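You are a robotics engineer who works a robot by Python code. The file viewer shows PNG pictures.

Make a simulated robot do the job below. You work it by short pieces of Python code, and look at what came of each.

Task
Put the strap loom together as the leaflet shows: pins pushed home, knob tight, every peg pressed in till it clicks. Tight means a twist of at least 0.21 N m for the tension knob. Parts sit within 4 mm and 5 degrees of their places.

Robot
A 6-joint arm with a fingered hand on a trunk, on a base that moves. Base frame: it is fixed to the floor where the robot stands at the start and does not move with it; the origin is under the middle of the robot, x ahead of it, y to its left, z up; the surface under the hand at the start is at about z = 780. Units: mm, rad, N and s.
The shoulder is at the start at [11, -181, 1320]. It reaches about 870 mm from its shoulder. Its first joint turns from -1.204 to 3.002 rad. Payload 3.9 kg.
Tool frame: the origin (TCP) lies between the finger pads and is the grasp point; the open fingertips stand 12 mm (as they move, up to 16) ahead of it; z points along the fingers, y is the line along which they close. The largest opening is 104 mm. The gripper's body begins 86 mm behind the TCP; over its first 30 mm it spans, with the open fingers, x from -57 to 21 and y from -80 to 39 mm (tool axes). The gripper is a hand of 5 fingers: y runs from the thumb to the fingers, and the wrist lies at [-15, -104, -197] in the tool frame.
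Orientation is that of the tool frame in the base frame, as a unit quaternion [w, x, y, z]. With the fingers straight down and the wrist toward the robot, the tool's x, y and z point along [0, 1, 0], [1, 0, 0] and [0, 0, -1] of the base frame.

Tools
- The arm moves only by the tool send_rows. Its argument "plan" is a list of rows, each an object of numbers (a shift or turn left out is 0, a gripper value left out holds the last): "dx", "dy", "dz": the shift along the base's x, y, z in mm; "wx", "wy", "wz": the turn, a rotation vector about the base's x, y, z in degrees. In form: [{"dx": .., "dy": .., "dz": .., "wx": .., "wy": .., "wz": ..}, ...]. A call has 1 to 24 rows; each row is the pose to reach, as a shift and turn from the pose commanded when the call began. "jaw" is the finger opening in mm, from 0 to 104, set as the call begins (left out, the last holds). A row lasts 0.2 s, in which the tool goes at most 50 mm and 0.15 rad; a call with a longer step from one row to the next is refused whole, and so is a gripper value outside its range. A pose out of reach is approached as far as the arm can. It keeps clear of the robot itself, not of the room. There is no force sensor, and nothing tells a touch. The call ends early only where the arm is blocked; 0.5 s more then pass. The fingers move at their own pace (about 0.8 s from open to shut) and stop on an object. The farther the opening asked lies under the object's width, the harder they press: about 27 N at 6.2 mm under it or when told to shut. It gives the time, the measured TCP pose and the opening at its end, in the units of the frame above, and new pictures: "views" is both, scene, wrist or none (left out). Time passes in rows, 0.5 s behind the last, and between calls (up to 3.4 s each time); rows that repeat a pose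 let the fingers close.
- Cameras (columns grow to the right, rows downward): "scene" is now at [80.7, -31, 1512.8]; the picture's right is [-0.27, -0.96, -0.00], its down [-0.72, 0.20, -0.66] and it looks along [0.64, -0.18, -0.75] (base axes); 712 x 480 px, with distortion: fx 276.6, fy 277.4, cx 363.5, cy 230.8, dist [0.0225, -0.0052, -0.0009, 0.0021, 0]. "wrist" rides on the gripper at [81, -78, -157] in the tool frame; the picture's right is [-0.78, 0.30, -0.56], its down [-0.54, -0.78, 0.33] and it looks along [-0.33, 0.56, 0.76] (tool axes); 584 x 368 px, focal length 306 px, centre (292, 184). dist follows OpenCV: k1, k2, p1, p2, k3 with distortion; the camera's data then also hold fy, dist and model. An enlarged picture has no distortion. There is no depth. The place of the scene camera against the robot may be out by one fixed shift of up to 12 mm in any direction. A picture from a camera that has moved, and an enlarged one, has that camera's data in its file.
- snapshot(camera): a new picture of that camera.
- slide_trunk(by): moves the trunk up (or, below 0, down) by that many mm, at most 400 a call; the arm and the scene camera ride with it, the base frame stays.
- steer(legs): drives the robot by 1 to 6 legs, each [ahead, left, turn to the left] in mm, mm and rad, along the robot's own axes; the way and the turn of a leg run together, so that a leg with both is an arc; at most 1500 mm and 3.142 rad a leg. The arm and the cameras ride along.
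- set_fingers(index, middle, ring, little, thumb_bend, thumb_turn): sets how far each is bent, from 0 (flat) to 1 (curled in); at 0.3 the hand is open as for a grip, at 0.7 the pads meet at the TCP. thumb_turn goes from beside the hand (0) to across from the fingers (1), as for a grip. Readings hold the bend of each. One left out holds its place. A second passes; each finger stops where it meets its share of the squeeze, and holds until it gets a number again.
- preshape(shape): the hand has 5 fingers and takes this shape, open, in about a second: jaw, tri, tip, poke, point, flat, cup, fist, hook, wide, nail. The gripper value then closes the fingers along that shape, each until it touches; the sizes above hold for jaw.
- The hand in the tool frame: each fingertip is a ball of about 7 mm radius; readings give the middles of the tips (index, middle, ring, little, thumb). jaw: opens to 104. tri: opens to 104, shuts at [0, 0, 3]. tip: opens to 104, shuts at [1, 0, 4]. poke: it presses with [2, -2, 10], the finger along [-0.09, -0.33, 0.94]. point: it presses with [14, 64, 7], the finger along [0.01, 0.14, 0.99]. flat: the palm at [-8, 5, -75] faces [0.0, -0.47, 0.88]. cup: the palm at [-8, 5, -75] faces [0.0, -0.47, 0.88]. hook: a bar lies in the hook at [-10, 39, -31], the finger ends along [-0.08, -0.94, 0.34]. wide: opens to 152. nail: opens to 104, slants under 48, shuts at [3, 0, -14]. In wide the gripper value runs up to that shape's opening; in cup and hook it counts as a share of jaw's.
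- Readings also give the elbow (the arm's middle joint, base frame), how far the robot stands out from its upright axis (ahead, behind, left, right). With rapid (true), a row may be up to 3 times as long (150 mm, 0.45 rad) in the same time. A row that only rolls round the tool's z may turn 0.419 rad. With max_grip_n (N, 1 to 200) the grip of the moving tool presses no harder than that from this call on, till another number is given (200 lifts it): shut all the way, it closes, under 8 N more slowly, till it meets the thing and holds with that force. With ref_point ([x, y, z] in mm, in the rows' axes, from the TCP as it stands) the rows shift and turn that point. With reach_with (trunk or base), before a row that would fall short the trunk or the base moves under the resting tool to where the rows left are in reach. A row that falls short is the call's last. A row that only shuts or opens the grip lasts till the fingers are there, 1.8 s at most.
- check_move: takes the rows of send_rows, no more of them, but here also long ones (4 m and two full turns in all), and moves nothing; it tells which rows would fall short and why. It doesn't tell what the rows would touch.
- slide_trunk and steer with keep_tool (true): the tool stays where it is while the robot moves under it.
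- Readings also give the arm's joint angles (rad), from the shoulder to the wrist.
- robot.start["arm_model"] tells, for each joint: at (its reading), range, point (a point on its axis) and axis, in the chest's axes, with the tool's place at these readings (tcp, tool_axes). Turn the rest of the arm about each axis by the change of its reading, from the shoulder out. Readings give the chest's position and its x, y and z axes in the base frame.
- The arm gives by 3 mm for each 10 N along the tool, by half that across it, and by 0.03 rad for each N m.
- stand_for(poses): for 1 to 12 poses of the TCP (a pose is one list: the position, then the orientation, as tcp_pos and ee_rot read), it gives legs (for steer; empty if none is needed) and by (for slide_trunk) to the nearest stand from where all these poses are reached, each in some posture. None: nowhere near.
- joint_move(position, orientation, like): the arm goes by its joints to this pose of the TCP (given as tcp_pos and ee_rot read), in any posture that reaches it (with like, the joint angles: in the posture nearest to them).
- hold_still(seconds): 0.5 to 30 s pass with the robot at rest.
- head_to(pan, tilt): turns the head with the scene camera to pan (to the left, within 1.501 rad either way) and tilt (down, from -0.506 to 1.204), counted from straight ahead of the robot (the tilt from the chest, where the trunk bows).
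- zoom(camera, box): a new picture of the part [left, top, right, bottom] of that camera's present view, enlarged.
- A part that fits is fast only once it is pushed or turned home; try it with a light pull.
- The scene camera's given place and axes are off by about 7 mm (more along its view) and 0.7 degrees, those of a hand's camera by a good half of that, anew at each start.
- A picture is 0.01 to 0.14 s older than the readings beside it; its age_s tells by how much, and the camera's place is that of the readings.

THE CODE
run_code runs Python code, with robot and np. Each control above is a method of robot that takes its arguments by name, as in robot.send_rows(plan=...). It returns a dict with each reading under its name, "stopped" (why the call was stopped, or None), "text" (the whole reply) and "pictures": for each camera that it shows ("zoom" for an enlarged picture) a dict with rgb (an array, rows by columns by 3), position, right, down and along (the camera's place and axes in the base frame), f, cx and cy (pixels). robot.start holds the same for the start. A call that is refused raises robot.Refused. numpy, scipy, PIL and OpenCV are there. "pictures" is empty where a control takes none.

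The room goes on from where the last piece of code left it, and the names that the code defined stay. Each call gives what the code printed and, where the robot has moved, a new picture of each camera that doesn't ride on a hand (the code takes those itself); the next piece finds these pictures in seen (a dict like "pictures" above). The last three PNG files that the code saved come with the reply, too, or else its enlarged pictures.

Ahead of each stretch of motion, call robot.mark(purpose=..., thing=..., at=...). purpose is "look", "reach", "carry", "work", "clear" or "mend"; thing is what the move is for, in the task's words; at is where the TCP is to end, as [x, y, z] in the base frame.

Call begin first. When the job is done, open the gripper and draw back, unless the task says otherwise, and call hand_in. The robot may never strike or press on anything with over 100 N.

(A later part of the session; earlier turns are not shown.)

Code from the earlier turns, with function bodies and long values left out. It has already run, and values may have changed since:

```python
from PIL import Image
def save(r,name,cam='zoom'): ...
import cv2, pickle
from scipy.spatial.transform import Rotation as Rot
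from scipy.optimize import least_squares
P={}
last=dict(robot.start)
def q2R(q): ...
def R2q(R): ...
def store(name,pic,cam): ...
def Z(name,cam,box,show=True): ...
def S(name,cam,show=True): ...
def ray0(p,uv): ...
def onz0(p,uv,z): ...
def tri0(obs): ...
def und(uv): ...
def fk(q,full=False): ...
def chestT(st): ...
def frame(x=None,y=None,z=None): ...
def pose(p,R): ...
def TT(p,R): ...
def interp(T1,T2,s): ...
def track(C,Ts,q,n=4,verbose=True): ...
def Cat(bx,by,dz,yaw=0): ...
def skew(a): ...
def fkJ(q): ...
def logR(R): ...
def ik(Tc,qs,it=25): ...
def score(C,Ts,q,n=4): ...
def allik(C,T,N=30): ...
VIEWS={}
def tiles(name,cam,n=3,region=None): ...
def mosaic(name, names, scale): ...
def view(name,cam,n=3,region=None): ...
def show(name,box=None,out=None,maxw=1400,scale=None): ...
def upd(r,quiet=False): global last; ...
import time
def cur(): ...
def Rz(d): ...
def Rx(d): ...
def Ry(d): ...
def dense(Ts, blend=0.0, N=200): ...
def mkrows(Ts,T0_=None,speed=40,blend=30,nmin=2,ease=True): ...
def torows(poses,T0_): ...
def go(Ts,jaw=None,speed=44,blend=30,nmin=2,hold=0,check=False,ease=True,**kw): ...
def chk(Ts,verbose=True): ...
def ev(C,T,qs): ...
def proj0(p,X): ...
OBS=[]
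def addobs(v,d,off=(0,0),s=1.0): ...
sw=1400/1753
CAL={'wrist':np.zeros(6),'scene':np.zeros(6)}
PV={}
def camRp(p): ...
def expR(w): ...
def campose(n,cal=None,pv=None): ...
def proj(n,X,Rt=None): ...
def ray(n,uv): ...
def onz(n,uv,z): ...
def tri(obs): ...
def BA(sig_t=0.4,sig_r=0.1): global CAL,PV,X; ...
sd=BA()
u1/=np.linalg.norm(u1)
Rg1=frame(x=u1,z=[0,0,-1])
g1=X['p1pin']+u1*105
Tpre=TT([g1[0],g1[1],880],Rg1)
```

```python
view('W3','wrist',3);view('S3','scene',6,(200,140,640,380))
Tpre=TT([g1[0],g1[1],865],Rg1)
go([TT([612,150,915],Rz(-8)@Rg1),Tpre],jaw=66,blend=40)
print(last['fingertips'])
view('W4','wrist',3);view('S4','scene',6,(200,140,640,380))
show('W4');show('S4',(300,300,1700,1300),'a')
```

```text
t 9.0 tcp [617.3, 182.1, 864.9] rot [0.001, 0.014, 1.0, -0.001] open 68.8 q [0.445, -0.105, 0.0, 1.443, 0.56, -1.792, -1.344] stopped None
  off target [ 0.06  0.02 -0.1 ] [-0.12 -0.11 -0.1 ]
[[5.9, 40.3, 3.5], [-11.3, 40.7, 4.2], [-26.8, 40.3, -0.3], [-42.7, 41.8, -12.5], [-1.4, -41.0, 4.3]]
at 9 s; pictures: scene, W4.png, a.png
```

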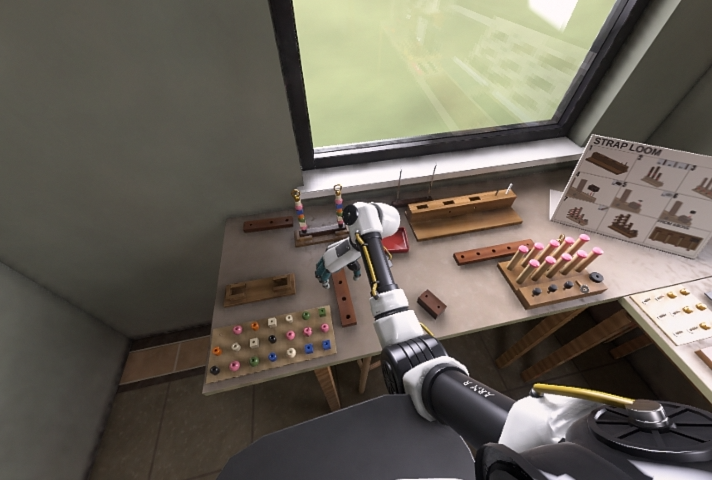

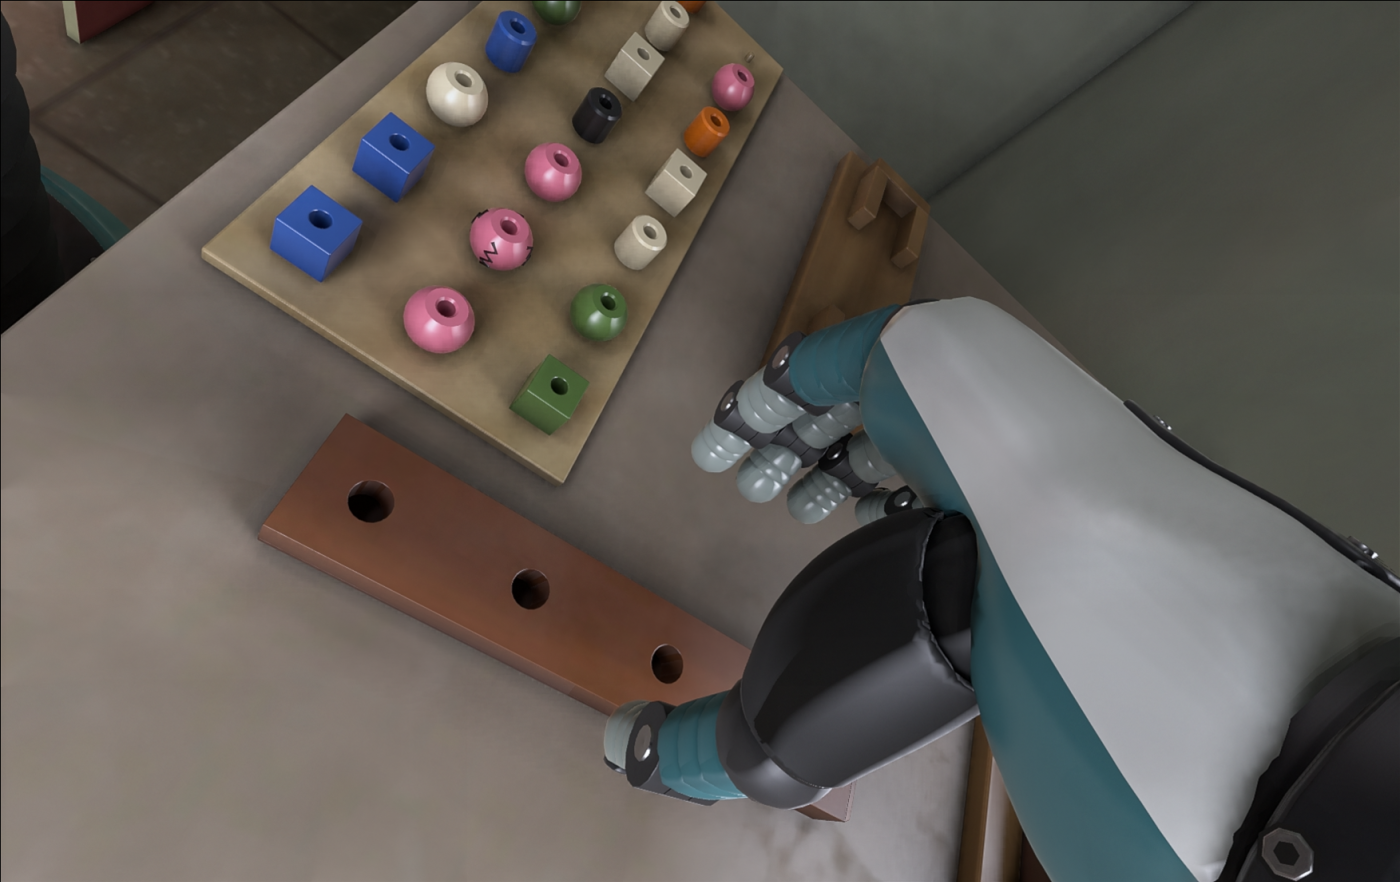

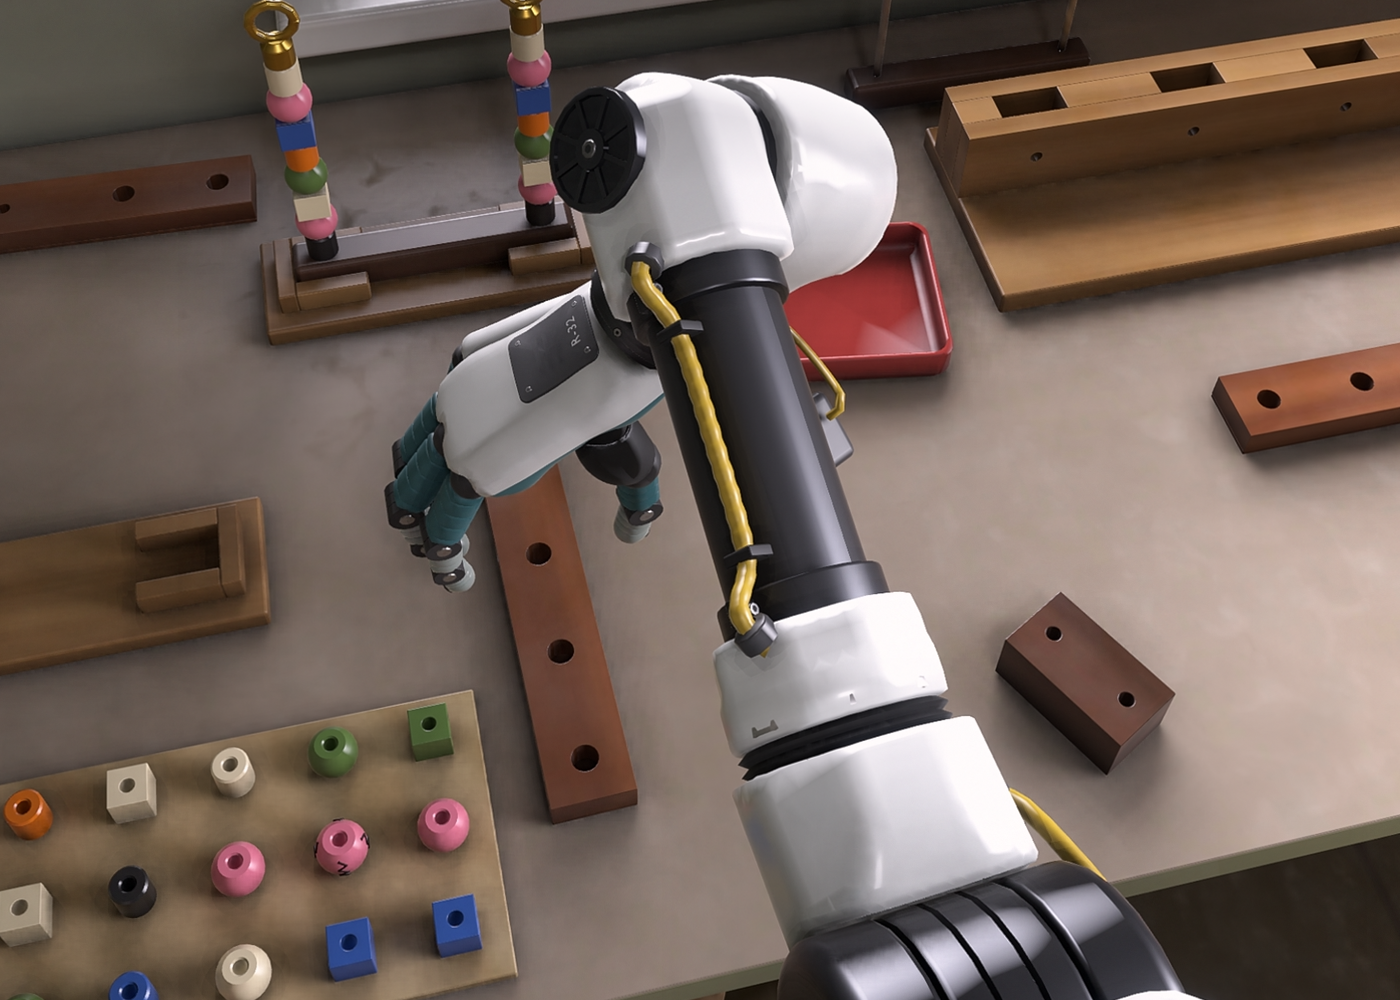

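```python
from scipy import ndimage as ndi
class E:
    def __init__(s): s.p=[];s.t=[];s.n1=[];s.n2=[];s.k=[]
    def line(s,a,b,n1,n2,n=8,concave=False,m=0.08):
        a=np.array(a,float);b=np.array(b,float);u=np.linspace(m,1-m,n)[:,None]
        s.p.append(a+(b-a)*u);s.t.append(np.tile((b-a)/np.linalg.norm(b-a),(n,1)));s.n1.append(np.tile(n1,(n,1)));s.n2.append(np.tile(n2,(n,1)));s.k.append(np.full(n,1 if concave else 0))
    def circ(s,c,e1,e2,r,nrm,n=16,side=False):
        a=(np.arange(n)+.5)*2*np.pi/n;e1=np.array(e1,float);e2=np.array(e2,float);rad=np.outer(np.cos(a),e1)+np.outer(np.sin(a),e2)
        s.p.append(np.array(c,float)+r*rad);s.t.append(np.outer(-np.sin(a),e1)+np.outer(np.cos(a),e2));s.n1.append(np.tile(nrm,(n,1)));s.n2.append(rad if side else np.tile(nrm,(n,1)));s.k.append(np.zeros(n,int))
    def cyl(s,a,b,r,cam,n=8):
        a=np.array(a,float);b=np.array(b,float);ax=(b-a)/np.linalg.norm(b-a);v=cam-a;v=v-ax*(v@ax);d=np.linalg.norm(v);v=v/d;w=np.cross(ax,v);c=r/d
        for sg in(-1,1):
            o=r*(c*v+sg*np.sqrt(max(1-c*c,0))*w);s.line(a+o,b+o,v,v,n,m=0.05)
    def box(s,lo,hi,n=(8,8,8),skip=()):
        I=np.eye(3);lo=np.array(lo,float);hi=np.array(hi,float)
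        for ax in range(3):
            j,k=[i for i in range(3) if i!=ax]
            for sj in(0,1):
                for sk in(0,1):
                    if (ax,sj,sk) in skip or n[ax]==0: continue
                    a=lo.copy();a[j]=(lo,hi)[sj][j];a[k]=(lo,hi)[sk][k];b=a.copy();b[ax]=hi[ax]
                    s.line(a,b,I[j]*(2*sj-1),I[k]*(2*sk-1),n[ax])
    def out(s,T):
        R=T[:3,:3];c=np.concatenate
        return c(s.p)@R.T+T[:3,3],c(s.t)@R.T,c(s.n1)@R.T,c(s.n2)@R.T,c(s.k)
ex,ey,ez=np.eye(3)
G=dict(zt=779.,
 # base: origin on beam top, middle of front edge... x back, y left
 bx=818.,by=-313.,bz=847.,byaw=-3.,bL=400.,bW=42.,bF=73.,bFh=14.,bB=20.,mx=21.,mw=41.,mt=19.,m1=154.,m2=54.,m3=-46.,pz=24.5,pr=2.8,gy=-130.,sy=-174.,gx=21.,gr=2.5,sr=3.,gh=24.,sh=48.,
 pw=40.,pt=18.,hr=6.,pinr=2.9,pinh=23.,
 p1x=745.,p1y=178.7,p1yaw=178.5,p1L=222.,p1h1=202.,p1h2=146.7,p1h3=91.5,
 p2x=627.,p2y=-476.,p2yaw=87.3,p2L=277.,p2h1=257.,p2h2=202.,p2h3=146.7,p2h4=91.5,
 p3x=965.,p3y=460.,p3yaw=-94.,p3L=167.,p3h1=146.7,p3h2=91.5,
 kx=518.,ky=-53.,kyaw=25.,kL=70.,kW=40.,kH=31.,kh1=-22.,kh2=22.,kr1=3.4,kr2=3.4)
def Tbase(g=None):
    g=g or G;return TT([g['bx'],g['by'],g['bz']],Rz(g['byaw']))
def e_base(g,cam):
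    T=Tbase(g);c=T[:3,:3].T@(cam-T[:3,3]);e=E();L=g['bL']/2;W=g['bW'];H=g['bz']-g['zt'];zf=-H+g['bFh']
    e.box([0,-L,zf],[W,L,0],(5,30,5),skip=[(0,0,0),(0,1,0),(1,0,0),(1,1,0)])
    e.line([-g['bF'],-L,zf],[-g['bF'],L,zf],-ex,ez,30)
    for sg in(-1,1):
        e.line([-g['bF'],sg*L,zf],[0,sg*L,zf],sg*ey,ez,8)
    for k in('m1','m2','m3'):
        x0,x1=g['mx']-g['mt']/2,g['mx']+g['mt']/2;y0,y1=g[k]-g['mw']/2,g[k]+g['mw']/2
        for a,b,n in[((x0,y0),(x0,y1),10),((x1,y0),(x1,y1),10),((x0,y0),(x1,y0),5),((x0,y1),(x1,y1),5)]: e.line([*a,0],[*b,0],ez,ez,n,m=.15)
        e.circ([0,g[k],-g['pz']],ey,ez,g['pr'],-ex,12)
    e.cyl([g['gx'],g['gy'],3],[g['gx'],g['gy'],g['gh']-5],g['gr'],c,6);e.cyl([g['gx'],g['sy'],3],[g['gx'],g['sy'],g['sh']-5],g['sr'],c,8)
    return e.out(T)
def post_local(g,i):
    # x along the upright from the pin end, z out of the face that lies up
    e=E();L=g[f'p{i}L'];w=g['pw']/2;t=g['pt']/2
    e.box([0,-w,-t],[L,w,t],(20,6,3),skip=[(1,0,0),(1,0,1),(2,0,0),(2,0,1)])
    for j in range(1,5):
        if f'p{i}h{j}' in g: e.circ([g[f'p{i}h{j}'],0,t],ex,ey,g['hr'],ez,20)
    e.circ([g['pinh'],0,t],ex,ey,g['pinr'],ez,12);return e
def Tpost(i,g=None):
    g=g or G;return TT([g[f'p{i}x'],g[f'p{i}y'],g['zt']+g['pt']/2],Rz(g[f'p{i}yaw']))
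def e_post(i): return lambda g,cam: post_local(g,i).out(Tpost(i,g))
def Tblock(g=None):
    g=g or G;return TT([g['kx'],g['ky'],g['zt']],Rz(g['kyaw']))
def block_local(g):
    e=E();e.box([-g['kL']/2,-g['kW']/2,0],[g['kL']/2,g['kW']/2,g['kH']],(10,6,5))
    e.circ([g['kh1'],0,g['kH']],ex,ey,g['kr1'],ez,14);e.circ([g['kh2'],0,g['kH']],ex,ey,g['kr2'],ez,14);return e
def e_block(g,cam): return block_local(g).out(Tblock(g))
MOD={'base':e_base,'p1':e_post(1),'p2':e_post(2),'p3':e_post(3),'block':e_block}
USE={}  # view -> objects
for v in ['W0','W1','W2','W3','W4','S0','S1','S2','S3','S4']: USE[v]=['base','p1','p2','p3','block']
def visible(v,o,g=None):
    R,t=campose(v);p,tg,n1,n2,k=MOD[o](g or G,t);d=t-p;d/=np.linalg.norm(d,axis=1,keepdims=True)
    a=(n1*d).sum(1);b=(n2*d).sum(1);ok=np.where(k==1,np.minimum(a,b)>0.1,np.maximum(a,b)>0.12)
    ok&=(np.abs(a)>0.1)&(np.abs(b)>0.1)|((k==0)&(np.minimum(a,b)<0)&(np.maximum(a,b)>0.12))
    ok&=((p-t)@R[:,2]>20)
    uv=proj(v,p,(R,t));h,w=P[v]['rgb'].shape[:2];ok&=(uv[:,0]>12)&(uv[:,1]>12)&(uv[:,0]<w-12)&(uv[:,1]<h-12)
    tt=proj(v,p+tg*0.2,(R,t))-uv;tt/=np.linalg.norm(tt,axis=1,keepdims=True)+1e-12
    return ok,uv,tt
def overlay(v,objs=None,box=None,out='a',meas=None,scale=None,pad=60):
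    im=P[v]['rgb'];items=[]
    for o in objs or USE[v]:
        ok,uv,tt=visible(v,o);items+=list(zip(uv[ok],tt[ok]))
    if box is None:
        a=np.array([i[0] for i in items]);box=(max(0,int(a[:,0].min()-pad)),max(0,int(a[:,1].min()-pad)),min(im.shape[1],int(a[:,0].max()+pad)),min(im.shape[0],int(a[:,1].max()+pad)))
    im=im[box[1]:box[3],box[0]:box[2]];s=scale or min(1400/im.shape[1],1000/im.shape[0],4)
    im=cv2.resize(im,None,fx=s,fy=s,interpolation=cv2.INTER_AREA if s<1 else cv2.INTER_CUBIC).copy()
    for uv,tt in items:
        c=(uv-box[:2]+.5)*s-.5;cv2.line(im,tuple(((c-2.5*tt)*16).astype(int).tolist()),tuple(((c+2.5*tt)*16).astype(int).tolist()),(0,255,0),1,cv2.LINE_AA,4)
    Image.fromarray(im).save(out+'.png');print(out,'box',box,'scale %.3f'%s)
overlay('S4',out='a');overlay('W1',out='b');overlay('W4',out='c')
```

```text
a box (220, 208, 2037, 1184) scale 0.771
b box (0, 10, 1360, 1002) scale 1.008
c box (264, 467, 1525, 1068) scale 1.110
at 9 s; pictures: a.png, b.png, c.png
```

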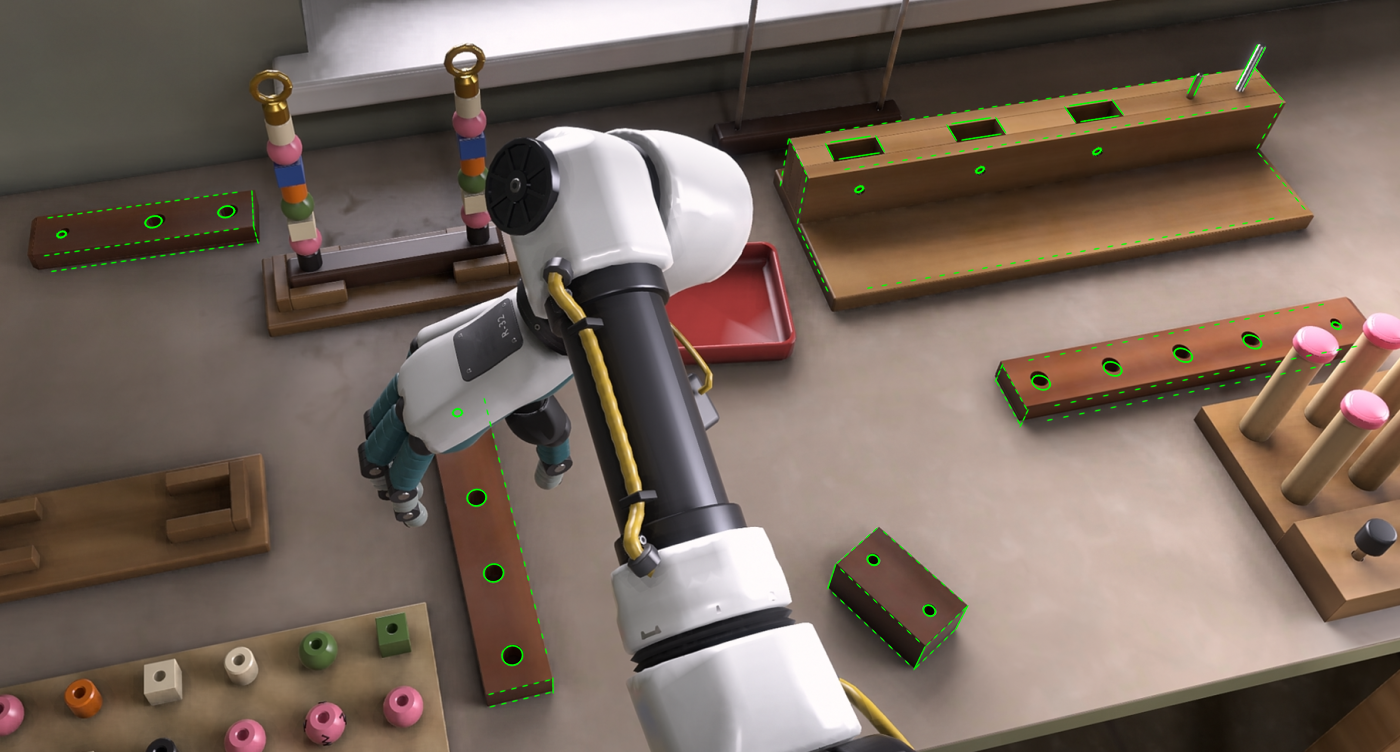

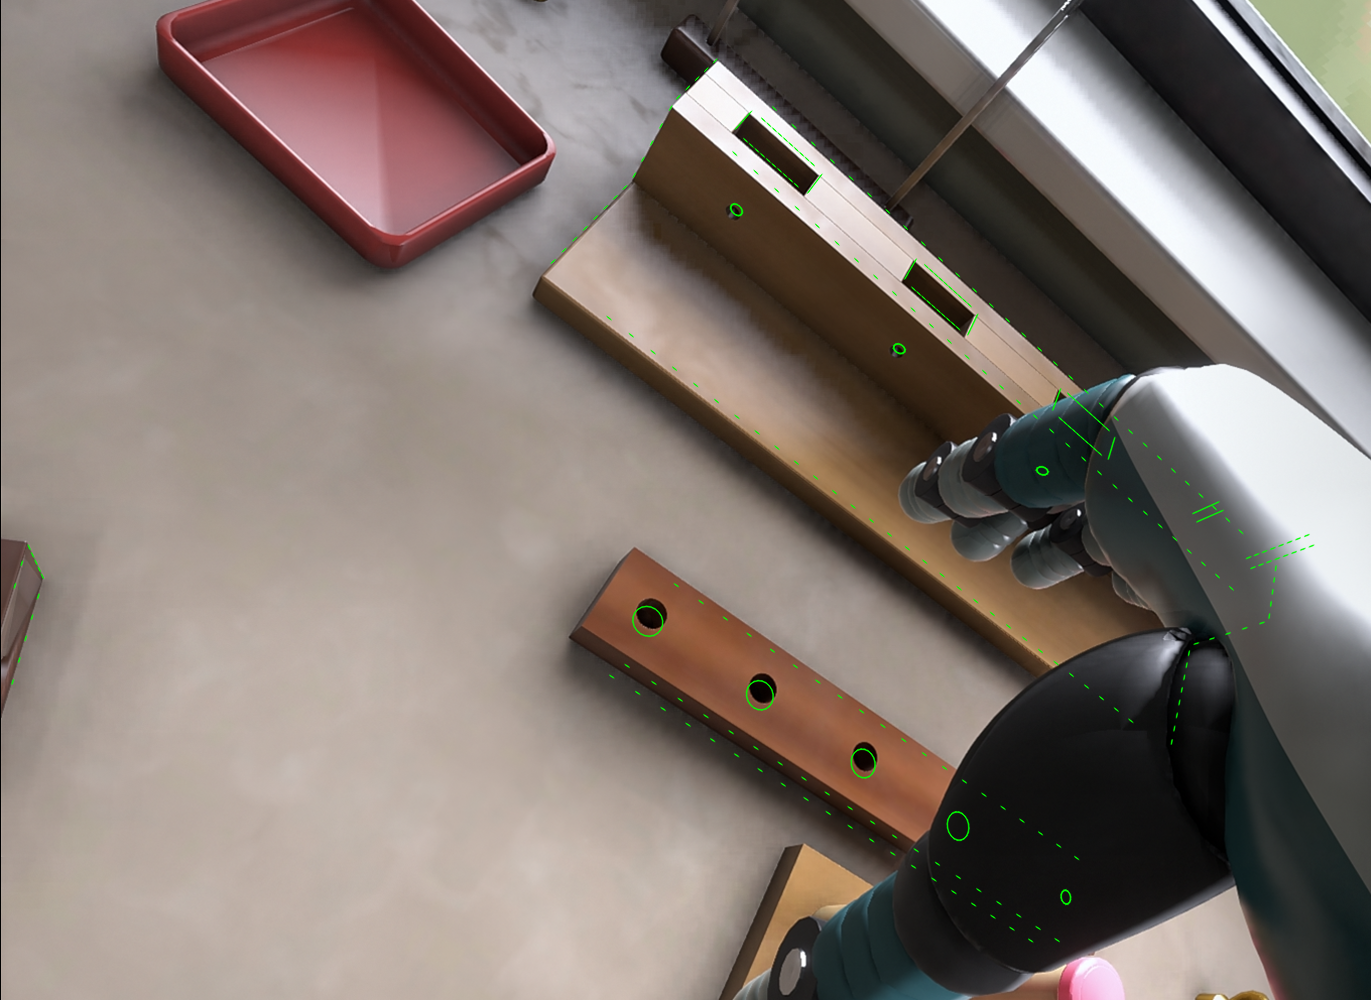

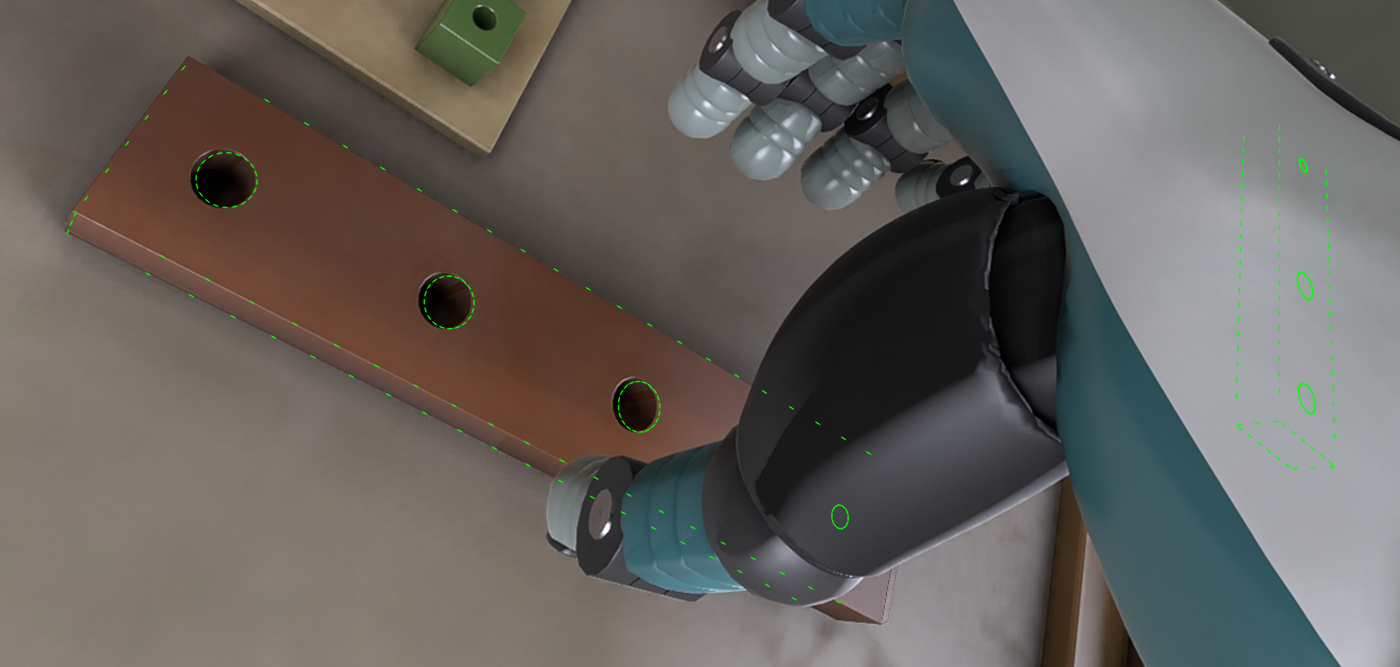

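```python
def segdist(o,Pn,a,b):
    # distance between segments o->Pn[i] and a->b
    d1=Pn-o;d2=b-a;r=o-a;A=(d1*d1).sum(1);Ee=d2@d2+1e-9;f=d2@r;c=d1@r;B=d1@d2;den=A*Ee-B*B+1e-9
    s=np.clip((B*f-c*Ee)/den,0,1);t=np.clip((B*s+f)/Ee,0,1);s=np.clip((B*t-c)/A,0,1)
    return np.linalg.norm(o+d1*s[:,None]-(a+np.outer(t,d2)),axis=1)
HANDPOLY=np.array([(880,295),(975,285),(1130,390),(1400,560),(1400,882),(1040,882),(965,715),(800,815),(720,790),(715,690),(745,620),(800,555),(850,520),(850,370)])/sw
def capsules(v):
    p=P[v];st=p['state'];R=p['R'];t=p['tcp'];w=lambda x:R@np.array(x,float)+t;caps=[];ft=np.array(st['fingertips'])
    for i,kn in enumerate([(12,52,-62),(-8,56,-62),(-26,54,-66),(-44,48,-72)]):
        mid=(ft[i]+kn)/2+np.array([0,10,6]);caps+=[(w(ft[i]),w(mid),10),(w(mid),w(kn),13)]
    mid=ft[4]+np.array([0,-6,-22]);caps+=[(w(ft[4]),w(mid),11),(w(mid),w((0,-38,-70)),14)]
    if p['cam']=='scene':
        C=chestT(st);pts=fkJ(np.array(st['joint angles']))[3]@C[:3,:3].T+C[:3,3];ax=fkJ(np.array(st['joint angles']))[4]@C[:3,:3].T
        fe=pts[4]+ax[4]*((pts[3]-pts[4])@ax[4])
        caps+=[(w((-15,-104,-197)),w((-15,-60,-135)),50),(w((-15,-50,-120)),w((-15,25,-75)),42),(w((0,-35,-110)),w((0,-42,-60)),24),(w((81,-80,-165)),w((20,-95,-180)),30),(pts[1],pts[2],65),(pts[2],pts[3],60),(pts[3],fe,50),(fe,pts[4],58)]
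    return caps
OCC={}  # view -> extra capsules
def pegcaps(): return [(np.array([x,y,795.]),np.array([x,y,885.]),13) for x,y in PEGXY]
PEGXY=[]
MASK={}
def measure(v,o,rng_,g=None):
    ok,uv,tt=visible(v,o,g);R,t=campose(v);p=MOD[o](g or G,t)[0];pv=P[v]
    for a,b,r in (capsules(v) if not o.startswith('held') or pv['cam']=='scene' else capsules(v))+OCC.get(v,[]): ok&=segdist(t,p,a,b)>r
    if pv['cam']=='wrist':
        k=pv['f']/P['W0']['f'];u0=(uv-[pv['cx'],pv['cy']])/k+[P['W0']['cx'],P['W0']['cy']]
        ok&=np.array([cv2.pointPolygonTest(HANDPOLY.astype(np.float32),(float(a),float(b)),False)<0 for a,b in u0])
    for poly in MASK.get(v,[]): ok&=np.array([cv2.pointPolygonTest(np.array(poly,np.float32),(float(a),float(b)),False)<0 for a,b in uv])
    idx=np.where(ok)[0]
    if len(idx)==0: return None
    if 'fl' not in pv: pv['fl']=cv2.GaussianBlur(np.sqrt(pv['rgb'].astype(np.float32)+4)*16,(0,0),0.7).astype(np.float16)
    uv=uv[idx];tt=tt[idx];nn=np.c_[-tt[:,1],tt[:,0]];s=np.arange(-rng_-1,rng_+1.01,0.5);a=np.array([-2,-1,0,1,2.])
    q=uv[:,None,None]+nn[:,None,None]*s[None,:,None,None]+tt[:,None,None]*a[None,None,:,None]
    x0,y0=np.maximum(q.reshape(-1,2).min(0).astype(int)-2,0);x1,y1=q.reshape(-1,2).max(0).astype(int)+3
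    sub=pv['fl'][y0:y1,x0:x1].astype(np.float32)
    pr=cv2.remap(sub,(q[...,0]-x0).reshape(len(idx),-1).astype(np.float32),(q[...,1]-y0).reshape(len(idx),-1).astype(np.float32),cv2.INTER_LINEAR,borderMode=cv2.BORDER_REPLICATE).reshape(len(idx),len(s),5,3).mean(2)
    gr=np.linalg.norm(pr[:,2:]-pr[:,:-2],axis=2);ss=s[1:-1];j=np.argmax(gr*np.exp(-0.5*(ss/(rng_*1.0))**2),1);i=np.arange(len(idx))
    for _ in range(3):
        j=np.clip(j,1,len(ss)-2);j=j+np.where(gr[i,j+1]>gr[i,j],1,np.where(gr[i,j-1]>gr[i,j],-1,0))
    good=(j>0)&(j<len(ss)-1);j=np.clip(j,1,len(ss)-2);l,c,r=gr[i,j-1],gr[i,j],gr[i,j+1]
    off=ss[j]+0.5*np.clip(0.5*(l-r)/(l-2*c+r-1e-9),-1,1);good&=c>3.0
    if good.sum()==0: return None
    return idx[good],(uv+nn*off[:,None])[good],nn[good],np.clip(c[good]/10,0.4,1)
SIG=dict(wrist=(0.35,0.08),scene=(0.5,0.06))
def fit(views,keys,cal=False,pvfree=True,rngs=(8,5,3),prior=None,objs=None,verbose=True,sig=None):
    global CAL
    g0={k:G[k] for k in keys};prior=prior or {}
    for rg in rngs:
        M=[(v,o,m) for v in views for o in USE[v] if (objs is None or o in objs) for m in [measure(v,o,rg)] if m is not None and len(m[0])>=3]
        vs=[v for v in views if any(m[0]==v for m in M)] if pvfree else [];nk=len(keys);nc=12 if cal else 0
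        x=np.r_[[G[k] for k in keys],np.r_[CAL['wrist'],CAL['scene']][:nc],np.concatenate([PV.get(v,np.zeros(6)) for v in vs]) if vs else []]
        def un(x):
            g=dict(G);g.update(zip(keys,x[:nk]));c={'wrist':x[nk:nk+6],'scene':x[nk+6:nk+12]} if cal else CAL
            pv=dict(PV);pv.update({v:x[nk+nc+6*i:nk+nc+6*i+6] for i,v in enumerate(vs)});return g,c,pv
        def rr(m,g,Rt,pts=None):
            v,o,(idx,uv,nn,w)=m
            if pts is None: pts=MOD[o](g,Rt[1])[0][idx]
            return ((proj(v,pts,Rt)-uv)*nn).sum(1)*w,pts
        xp=np.r_[[prior[k][0] if k in prior else g0[k] for k in keys],np.zeros(nc+6*len(vs))]
        sp=np.r_[[prior[k][1] if k in prior else 10. for k in keys],np.array([2.5,2.5,3,.5,.5,.5,8,8,10,.9,.9,.9])[:nc],np.concatenate([np.repeat((sig or SIG)[P[v]['cam']],3) for v in vs]) if vs else []]
        for it in range(4):
            g,c,pv=un(x);H=np.diag(1/sp**2);b=-(x-xp)/sp**2;st={}
            for m in M:
                v,o=m[:2];Rt=campose(v,c,pv);r0,pts=rr(m,g,Rt);cols=[];J=[]
                class Spy(dict):
                    def __getitem__(s,k): used.add(k);return dict.__getitem__(s,k)
                used=set();MOD[o](Spy(g),Rt[1])
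                for i,k in enumerate(keys):
                    if k in used:
                        g2=dict(g);g2[k]+=0.02;J.append((rr(m,g2,Rt)[0]-r0)/0.02);cols.append(i)
                ex_=[]
                if cal: ex_+=list(range(nk,nk+6) if P[v]['cam']=='wrist' else range(nk+6,nk+12))
                if v in vs: ex_+=list(range(nk+nc+6*vs.index(v),nk+nc+6*vs.index(v)+6))
                for i in ex_:
                    x2=x.copy();x2[i]+=0.01;_,c2,pv2=un(x2);J.append((rr(m,g,campose(v,c2,pv2),pts)[0]-r0)/0.01);cols.append(i)
                st.setdefault(v,[]).append(r0)
                if not cols: continue
                J=np.array(J).T;sc=max(0.5,rg/5);w=1/(1+(r0/sc)**2)/(1.2**2)
                H[np.ix_(cols,cols)]+=J.T@(J*w[:,None]);b[cols]-=J.T@(w*r0)
            x=x+np.linalg.solve(H,b)
        g,c,pv=un(x);G.update({k:float(g[k]) for k in keys});CAL=c;PV.update(pv)
    sd=np.sqrt(np.diag(np.linalg.inv(H)))
    if verbose:
        print(' '.join('%s=%.2f(%.2f)'%(k,G[k],sd[i]) for i,k in enumerate(keys)))
        if cal: print(CAL,sd[nk:nk+12])
        for v in st: r=np.concatenate(st[v]);print(' ',v,len(r),'med %.2f'%np.median(np.abs(r)),'in %.2f'%np.mean(np.abs(r)<1),PV.get(v))
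    return sd
G.update(p2x=630.,p2y=-475.5,mx=19.,pz=25.5,pt=17.5,hr=6.4,bF=74.,pinh=24.)
PEGXY=[(x0-0.05*i*45*1.0+0,y0-45*i) for x0,y0 in((565,-341),(515,-338)) for i in range(5)]
VS=['W0','W1','W2','W3','W4','S0','S1','S2','S3','S4']
for v in VS: OCC[v]=pegcaps()
keys0=[k for k in G if k not in('gh','sh','bB')]
t=time.time();fit(VS,keys0,cal=True,rngs=(10,6,4,3));print(time.time()-t)
overlay('S4',out='a');overlay('W1',['base'],out='b');overlay('W4',['p1'],out='c')
```

```text
zt=779.43(2.52) bx=814.72(1.00) by=-314.40(0.92) bz=845.31(2.52) byaw=-2.93(0.09) bL=399.97(0.65) bW=44.41(0.15) bF=76.04(0.31) bFh=15.24(0.38) mx=22.23(0.11) mw=40.66(0.14) mt=18.32(0.12) m1=155.15(0.27) m2=55.13(0.17) m3=-44.99(0.17) pz=23.80(0.14) pr=3.43(0.07) gy=-128.21(0.32) sy=-171.95(0.36) gx=21.83(0.36) gr=2.71(0.11) sr=3.06(0.11) pw=39.88(0.09) pt=17.45(0.08) hr=6.17(0.02) pinr=3.44(0.06) pinh=22.86(2.52) p1x=745.06(2.57) p1y=177.80(0.83) p1yaw=178.51(0.09) p1L=222.00(2.51) p1h1=201.95(2.51) p1h2=146.94(2.51) p1h3=91.91(2.51) p2x=628.46(0.94) p2y=-477.22(2.60) p2yaw=87.06(0.09) p2L=277.39(2.52) p2h1=257.46(2.52) p2h2=202.37(2.52) p2h3=147.19(2.52) p2h4=92.00(2.53) p3x=965.96(1.39) p3y=456.27(2.74) p3yaw=-95.09(0.11) p3L=166.57(2.51) p3h1=146.87(2.51) p3h2=91.86(2.52) kx=517.41(0.51) ky=-53.73(0.48) kyaw=24.91(0.12) kL=69.51(0.14) kW=39.45(0.11) kH=31.58(0.19) kh1=-21.66(0.09) kh2=22.31(0.10) kr1=3.56(0.05) kr2=3.51(0.05)
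{'wrist': array([-0.03, -0.78,  1.67, -0.13, -0.42, -0.33]), 'scene': array([ 0.93, -6.39, -6.62, -0.66,  1.13, -0.25])} [1.43 0.94 1.92 0.1  0.09 0.12 0.69 1.83 2.02 0.09 0.11 0.12]
  W0 206 med 0.25 in 0.93 [ 0.09  0.03 -0.28  0.02  0.07  0.03]
  W1 263 med 0.18 in 0.97 [-0.08 -0.21  0.37 -0.03 -0.02 -0.03]
  W2 278 med 0.18 in 0.96 [-0.49  0.24 -0.15  0.02  0.05 -0.01]
  W3 317 med 0.15 in 0.93 [ 0.28  0.12  0.06  0.05 -0.06  0.02]
  W4 104 med 0.35 in 0.90 [ 0.2  -0.17 -0.02 -0.02 -0.02 -0.01]
  S0 750 med 0.12 in 0.97 [ 0.32 -0.26  0.13 -0.03 -0.    0.  ]
  S1 712 med 0.13 in 0.98 [-0.09 -0.18  0.06  0.02  0.   -0.01]
  S2 463 med 0.12 in 0.99 [ 0.06 -0.03  0.07  0.02  0.   -0.01]
  S3 391 med 0.12 in 0.99 [-0.13  0.38 -0.08 -0.01  0.    0.01]
  S4 742 med 0.13 in 0.98 [-0.15  0.08 -0.15  0.   -0.01 -0.01]
6.980737686157227
a box (223, 210, 2035, 1182) scale 0.773
b box (484, 13, 1355, 812) scale 1.252
c box (261, 466, 1103, 1067) scale 1.663
at 9 s; pictures: a.png, b.png, c.png
```

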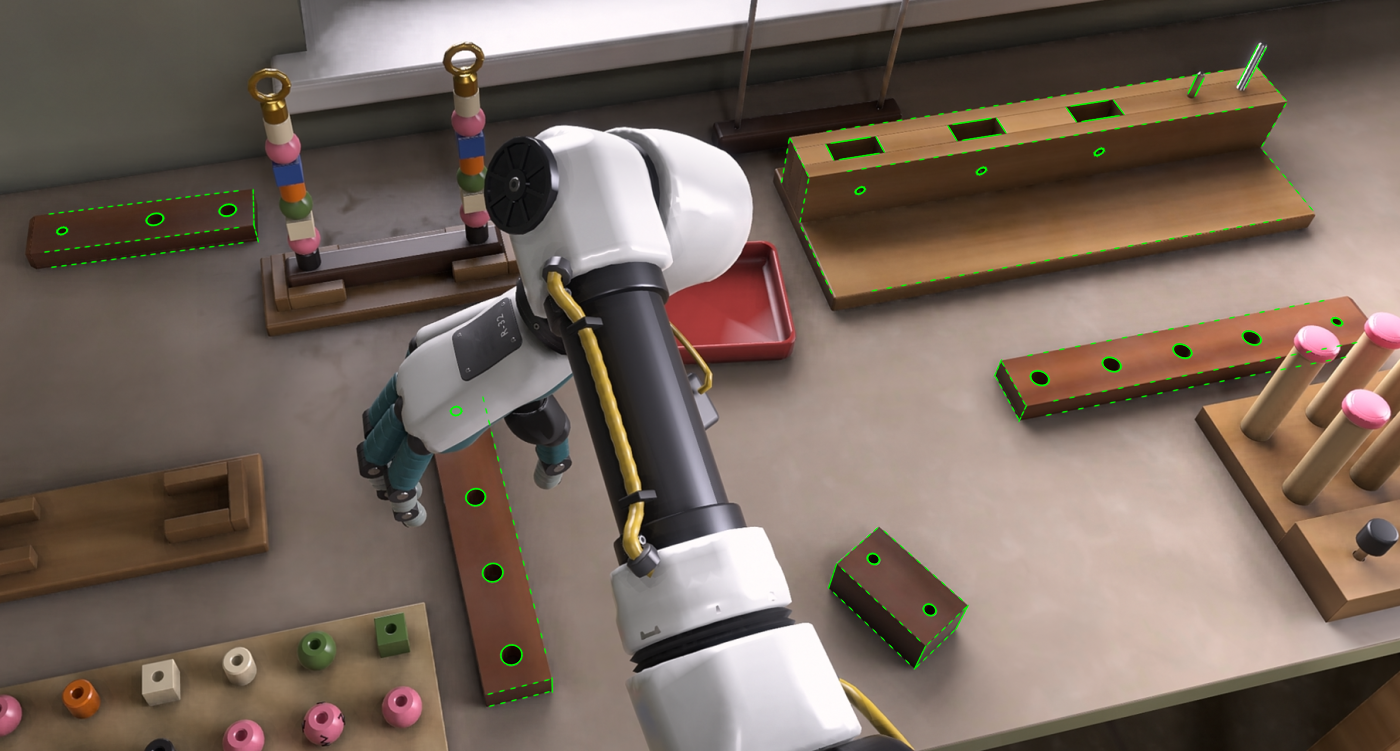

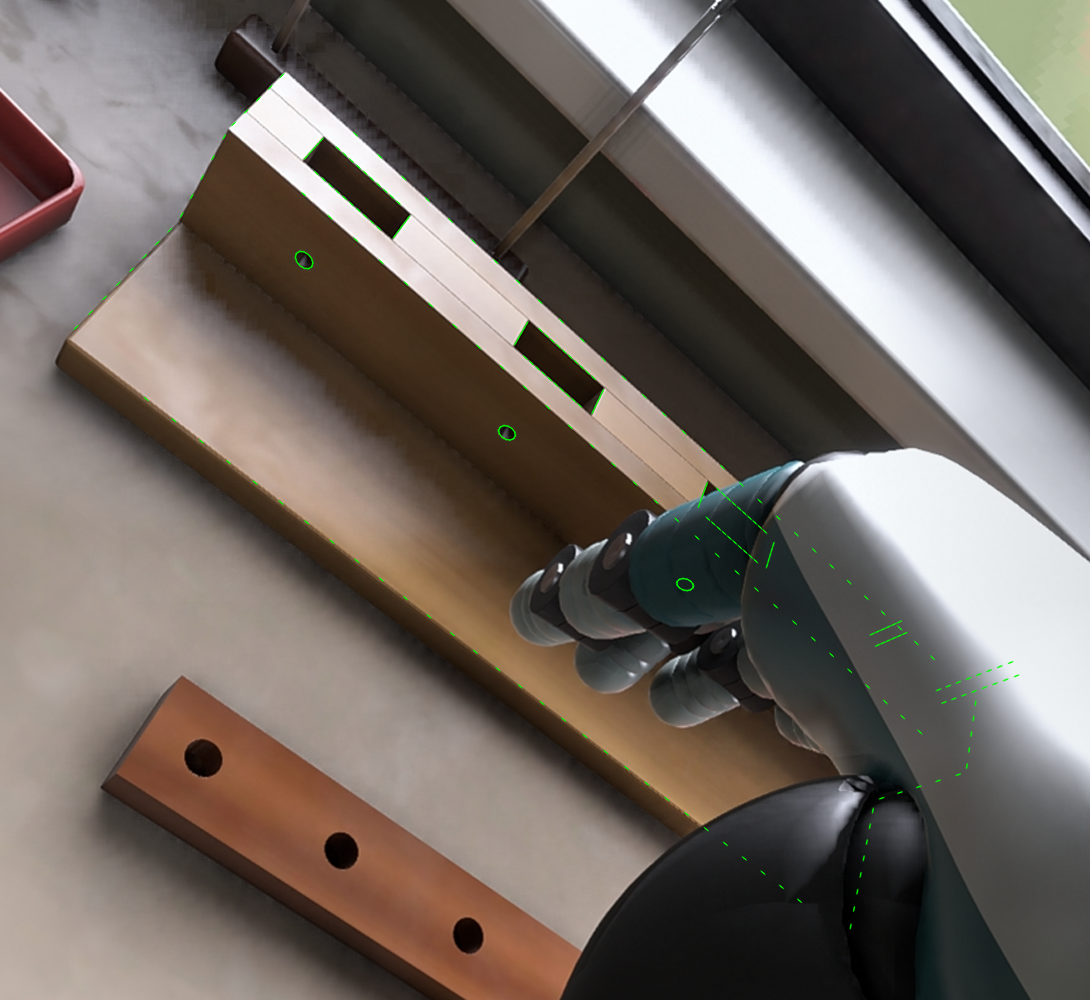

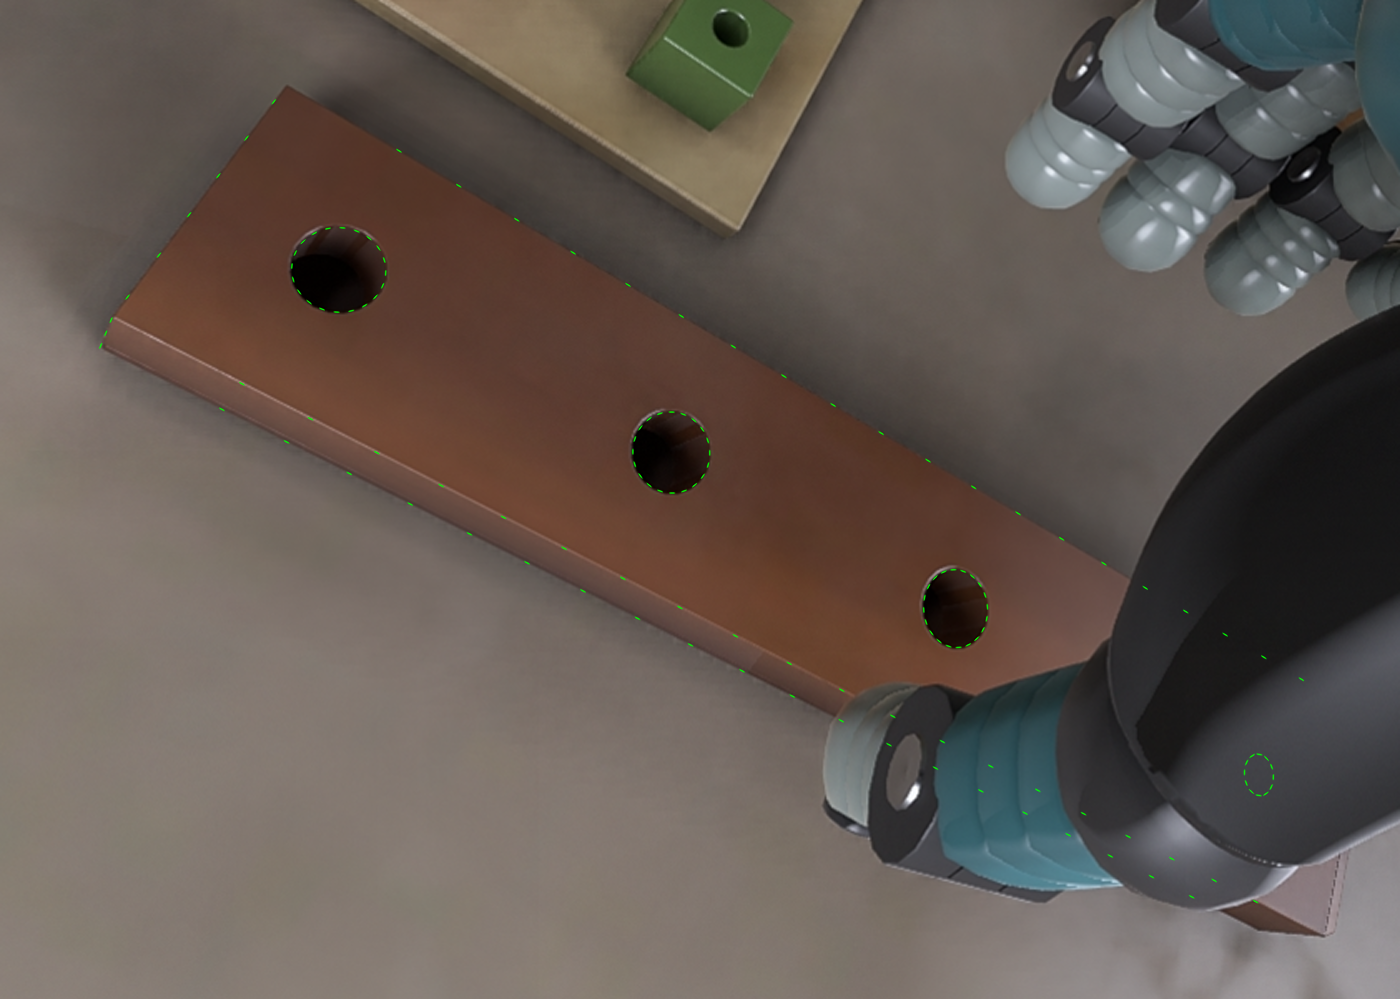

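```python
def grasp_post(i,d,z=793.3,flip=False,tilt=0):
    Tp=Tpost(i);u=Tp[:3,0];p=Tp[:3,3]+u*d;p[2]=z
    return TT(p,frame(x=-u if flip else u,z=[0,0,-1])@Ry(tilt))
def grip(jaw,n=1,**kw):
    r=upd(robot.send_rows(plan=[dict(dx=0)]*n,jaw=jaw,**kw));print(r['fingertips'],r['bend']);return r
Tg=grasp_post(1,129);print(Tg)
go(Tg,speed=30)
grip(0)
view('W5','wrist',3);show('W5')
```

```text
[[ -1.     0.03   0.   616.11]
 [  0.03   1.     0.   181.16]
 [  0.     0.    -1.   793.3 ]
 [  0.     0.     0.     1.  ]]
t 10.5 tcp [617.3, 180.3, 793.8] rot [0.001, 0.014, 1.0, -0.001] open 68.8 q [0.445, -0.089, 0.0, 1.21, 0.56, -1.595, -1.471] stopped None
  off target [ 1.19 -0.86  0.5 ] [-0.12 -0.11 -0.11]
t 12.6 tcp [617.4, 180.6, 793.8] rot [0.001, 0.014, 1.0, -0.001] open 28.0 q [0.445, -0.089, 0.0, 1.21, 0.562, -1.595, -1.473] stopped None
[[5.9, 22.1, 3.7], [-10.4, 21.8, 3.5], [-28.4, 21.5, 0.0], [-42.8, 17.9, -12.1], [2.0, -26.4, 2.4]] [0.58, 0.59, 0.6, 0.64, 0.55, 1.0]
at 13 s; pictures: scene, W5.png
```

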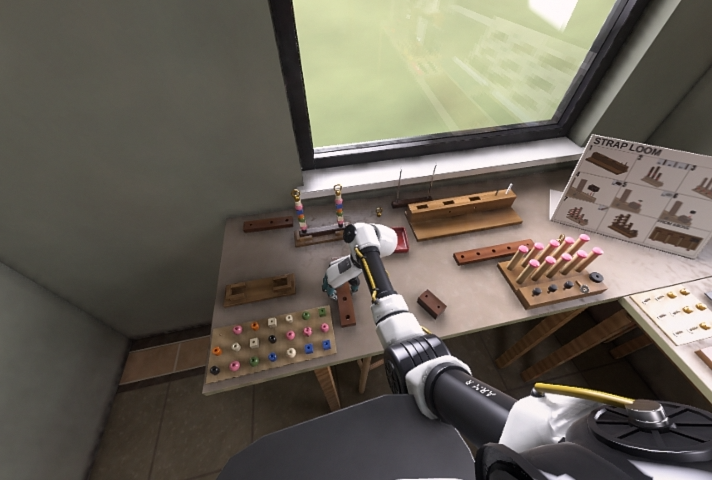

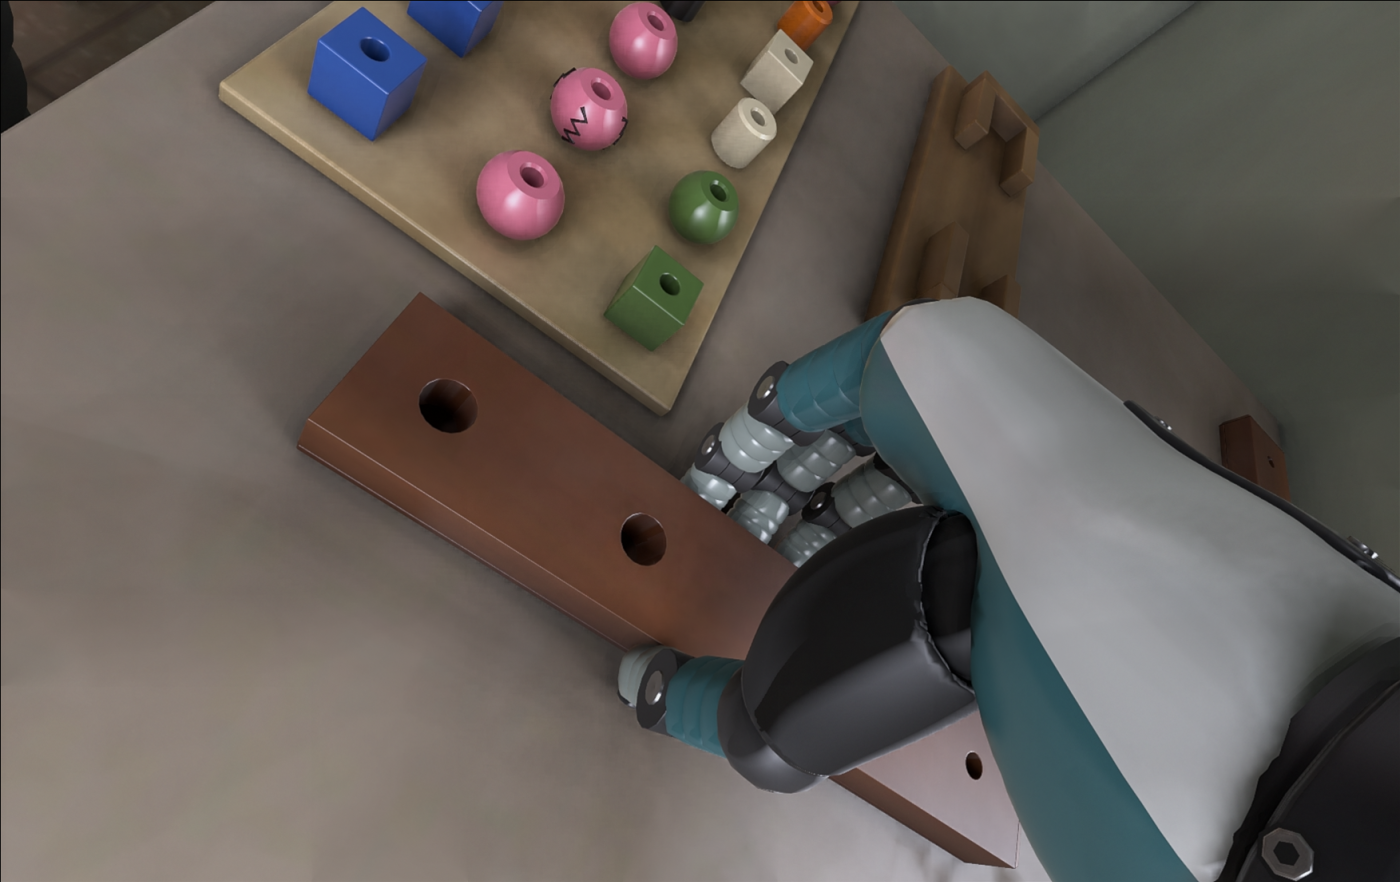

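```python
def Rtc_est():
    ws=[v for v in VIEWS if VIEWS[v]=='wrist']
    R=Rot.from_matrix(np.array([P[v]['R'].T@camRp(P[v])[0] for v in ws])).mean().as_matrix()
    ts=np.array([(camRp(P[v])[0]@R.T).T@(P[v]['position']-P[v]['tcp']) for v in ws]);return R,ts.mean(0),ts.std(0)
Rtc,ttc,sd_=Rtc_est();print(Rtc,ttc,sd_)
def toolpose(v,corr=True):
    R,t=camRp(P[v]);pv=PV.get(v) if corr else None
    if pv is not None: t=t+pv[:3];R=expR(pv[3:]*0.01)@R
    Rt=R@Rtc.T;return TT(t-Rt@ttc,Rt)
HK=['hx','hy','hz','ha','hb','hc'];H0=np.eye(4)
def Theld(g=None):
    g=g or G;return H0@TT([g['hx'],g['hy'],g['hz']],expR(np.radians([g['ha'],g['hb'],g['hc']])))
def setheld(T):
    global H0
    H0=T.copy();G.update({k:0. for k in HK})
HELD={'local':None,'ref':np.eye(4)}
def useheld(w,s=None,extra=()):
    Tt=toolpose(w);nm='held'+w
    loc=HELD['local'];ref=HELD['ref']
    def m(g,cam):
        T=Tt@Theld(g)@ref;return loc(g,T[:3,:3].T@(cam-T[:3,3])).out(T)
    MOD[nm]=m
    for v in (w,s):
        if v: USE[v]=[nm]+list(extra)
    return nm
def showheld():
    T=Theld();print('held at',T[:3,3],'axes x',T[:3,0].round(4),'z',T[:3,2].round(4));return T
HELD.update(local=lambda g,c:post_local(g,1),ref=TT([-129,0,0],np.eye(3)))
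setheld(np.linalg.inv(toolpose('W5'))@Tpost(1)@TT([129,0,0],np.eye(3)));showheld()
useheld('W5');fit(['W5'],HK,pvfree=False,rngs=(16,10,6,3));np.set_printoptions(precision=3);showheld();overlay('W5')
```

```text
[[-0.78 -0.53 -0.33]
 [ 0.3  -0.78  0.56]
 [-0.56  0.33  0.76]] [  80.69  -77.72 -157.57] [1.14 0.99 0.43]
held at [0.27 0.52 5.41] axes x [ 1. -0. -0.] z [-0. -0. -1.]
hx=1.27(0.07) hy=0.58(0.18) hz=-0.44(0.27) ha=0.08(0.52) hb=-1.38(0.23) hc=-2.48(0.11)
  W5 77 med 0.84 in 0.58 None
held at [ 1.542 -0.066  5.853] axes x [ 0.999  0.042 -0.027] z [-0.027 -0.    -1.   ]
a box (309, 313, 1287, 1105) scale 1.263
at 13 s; pictures: a.png
```

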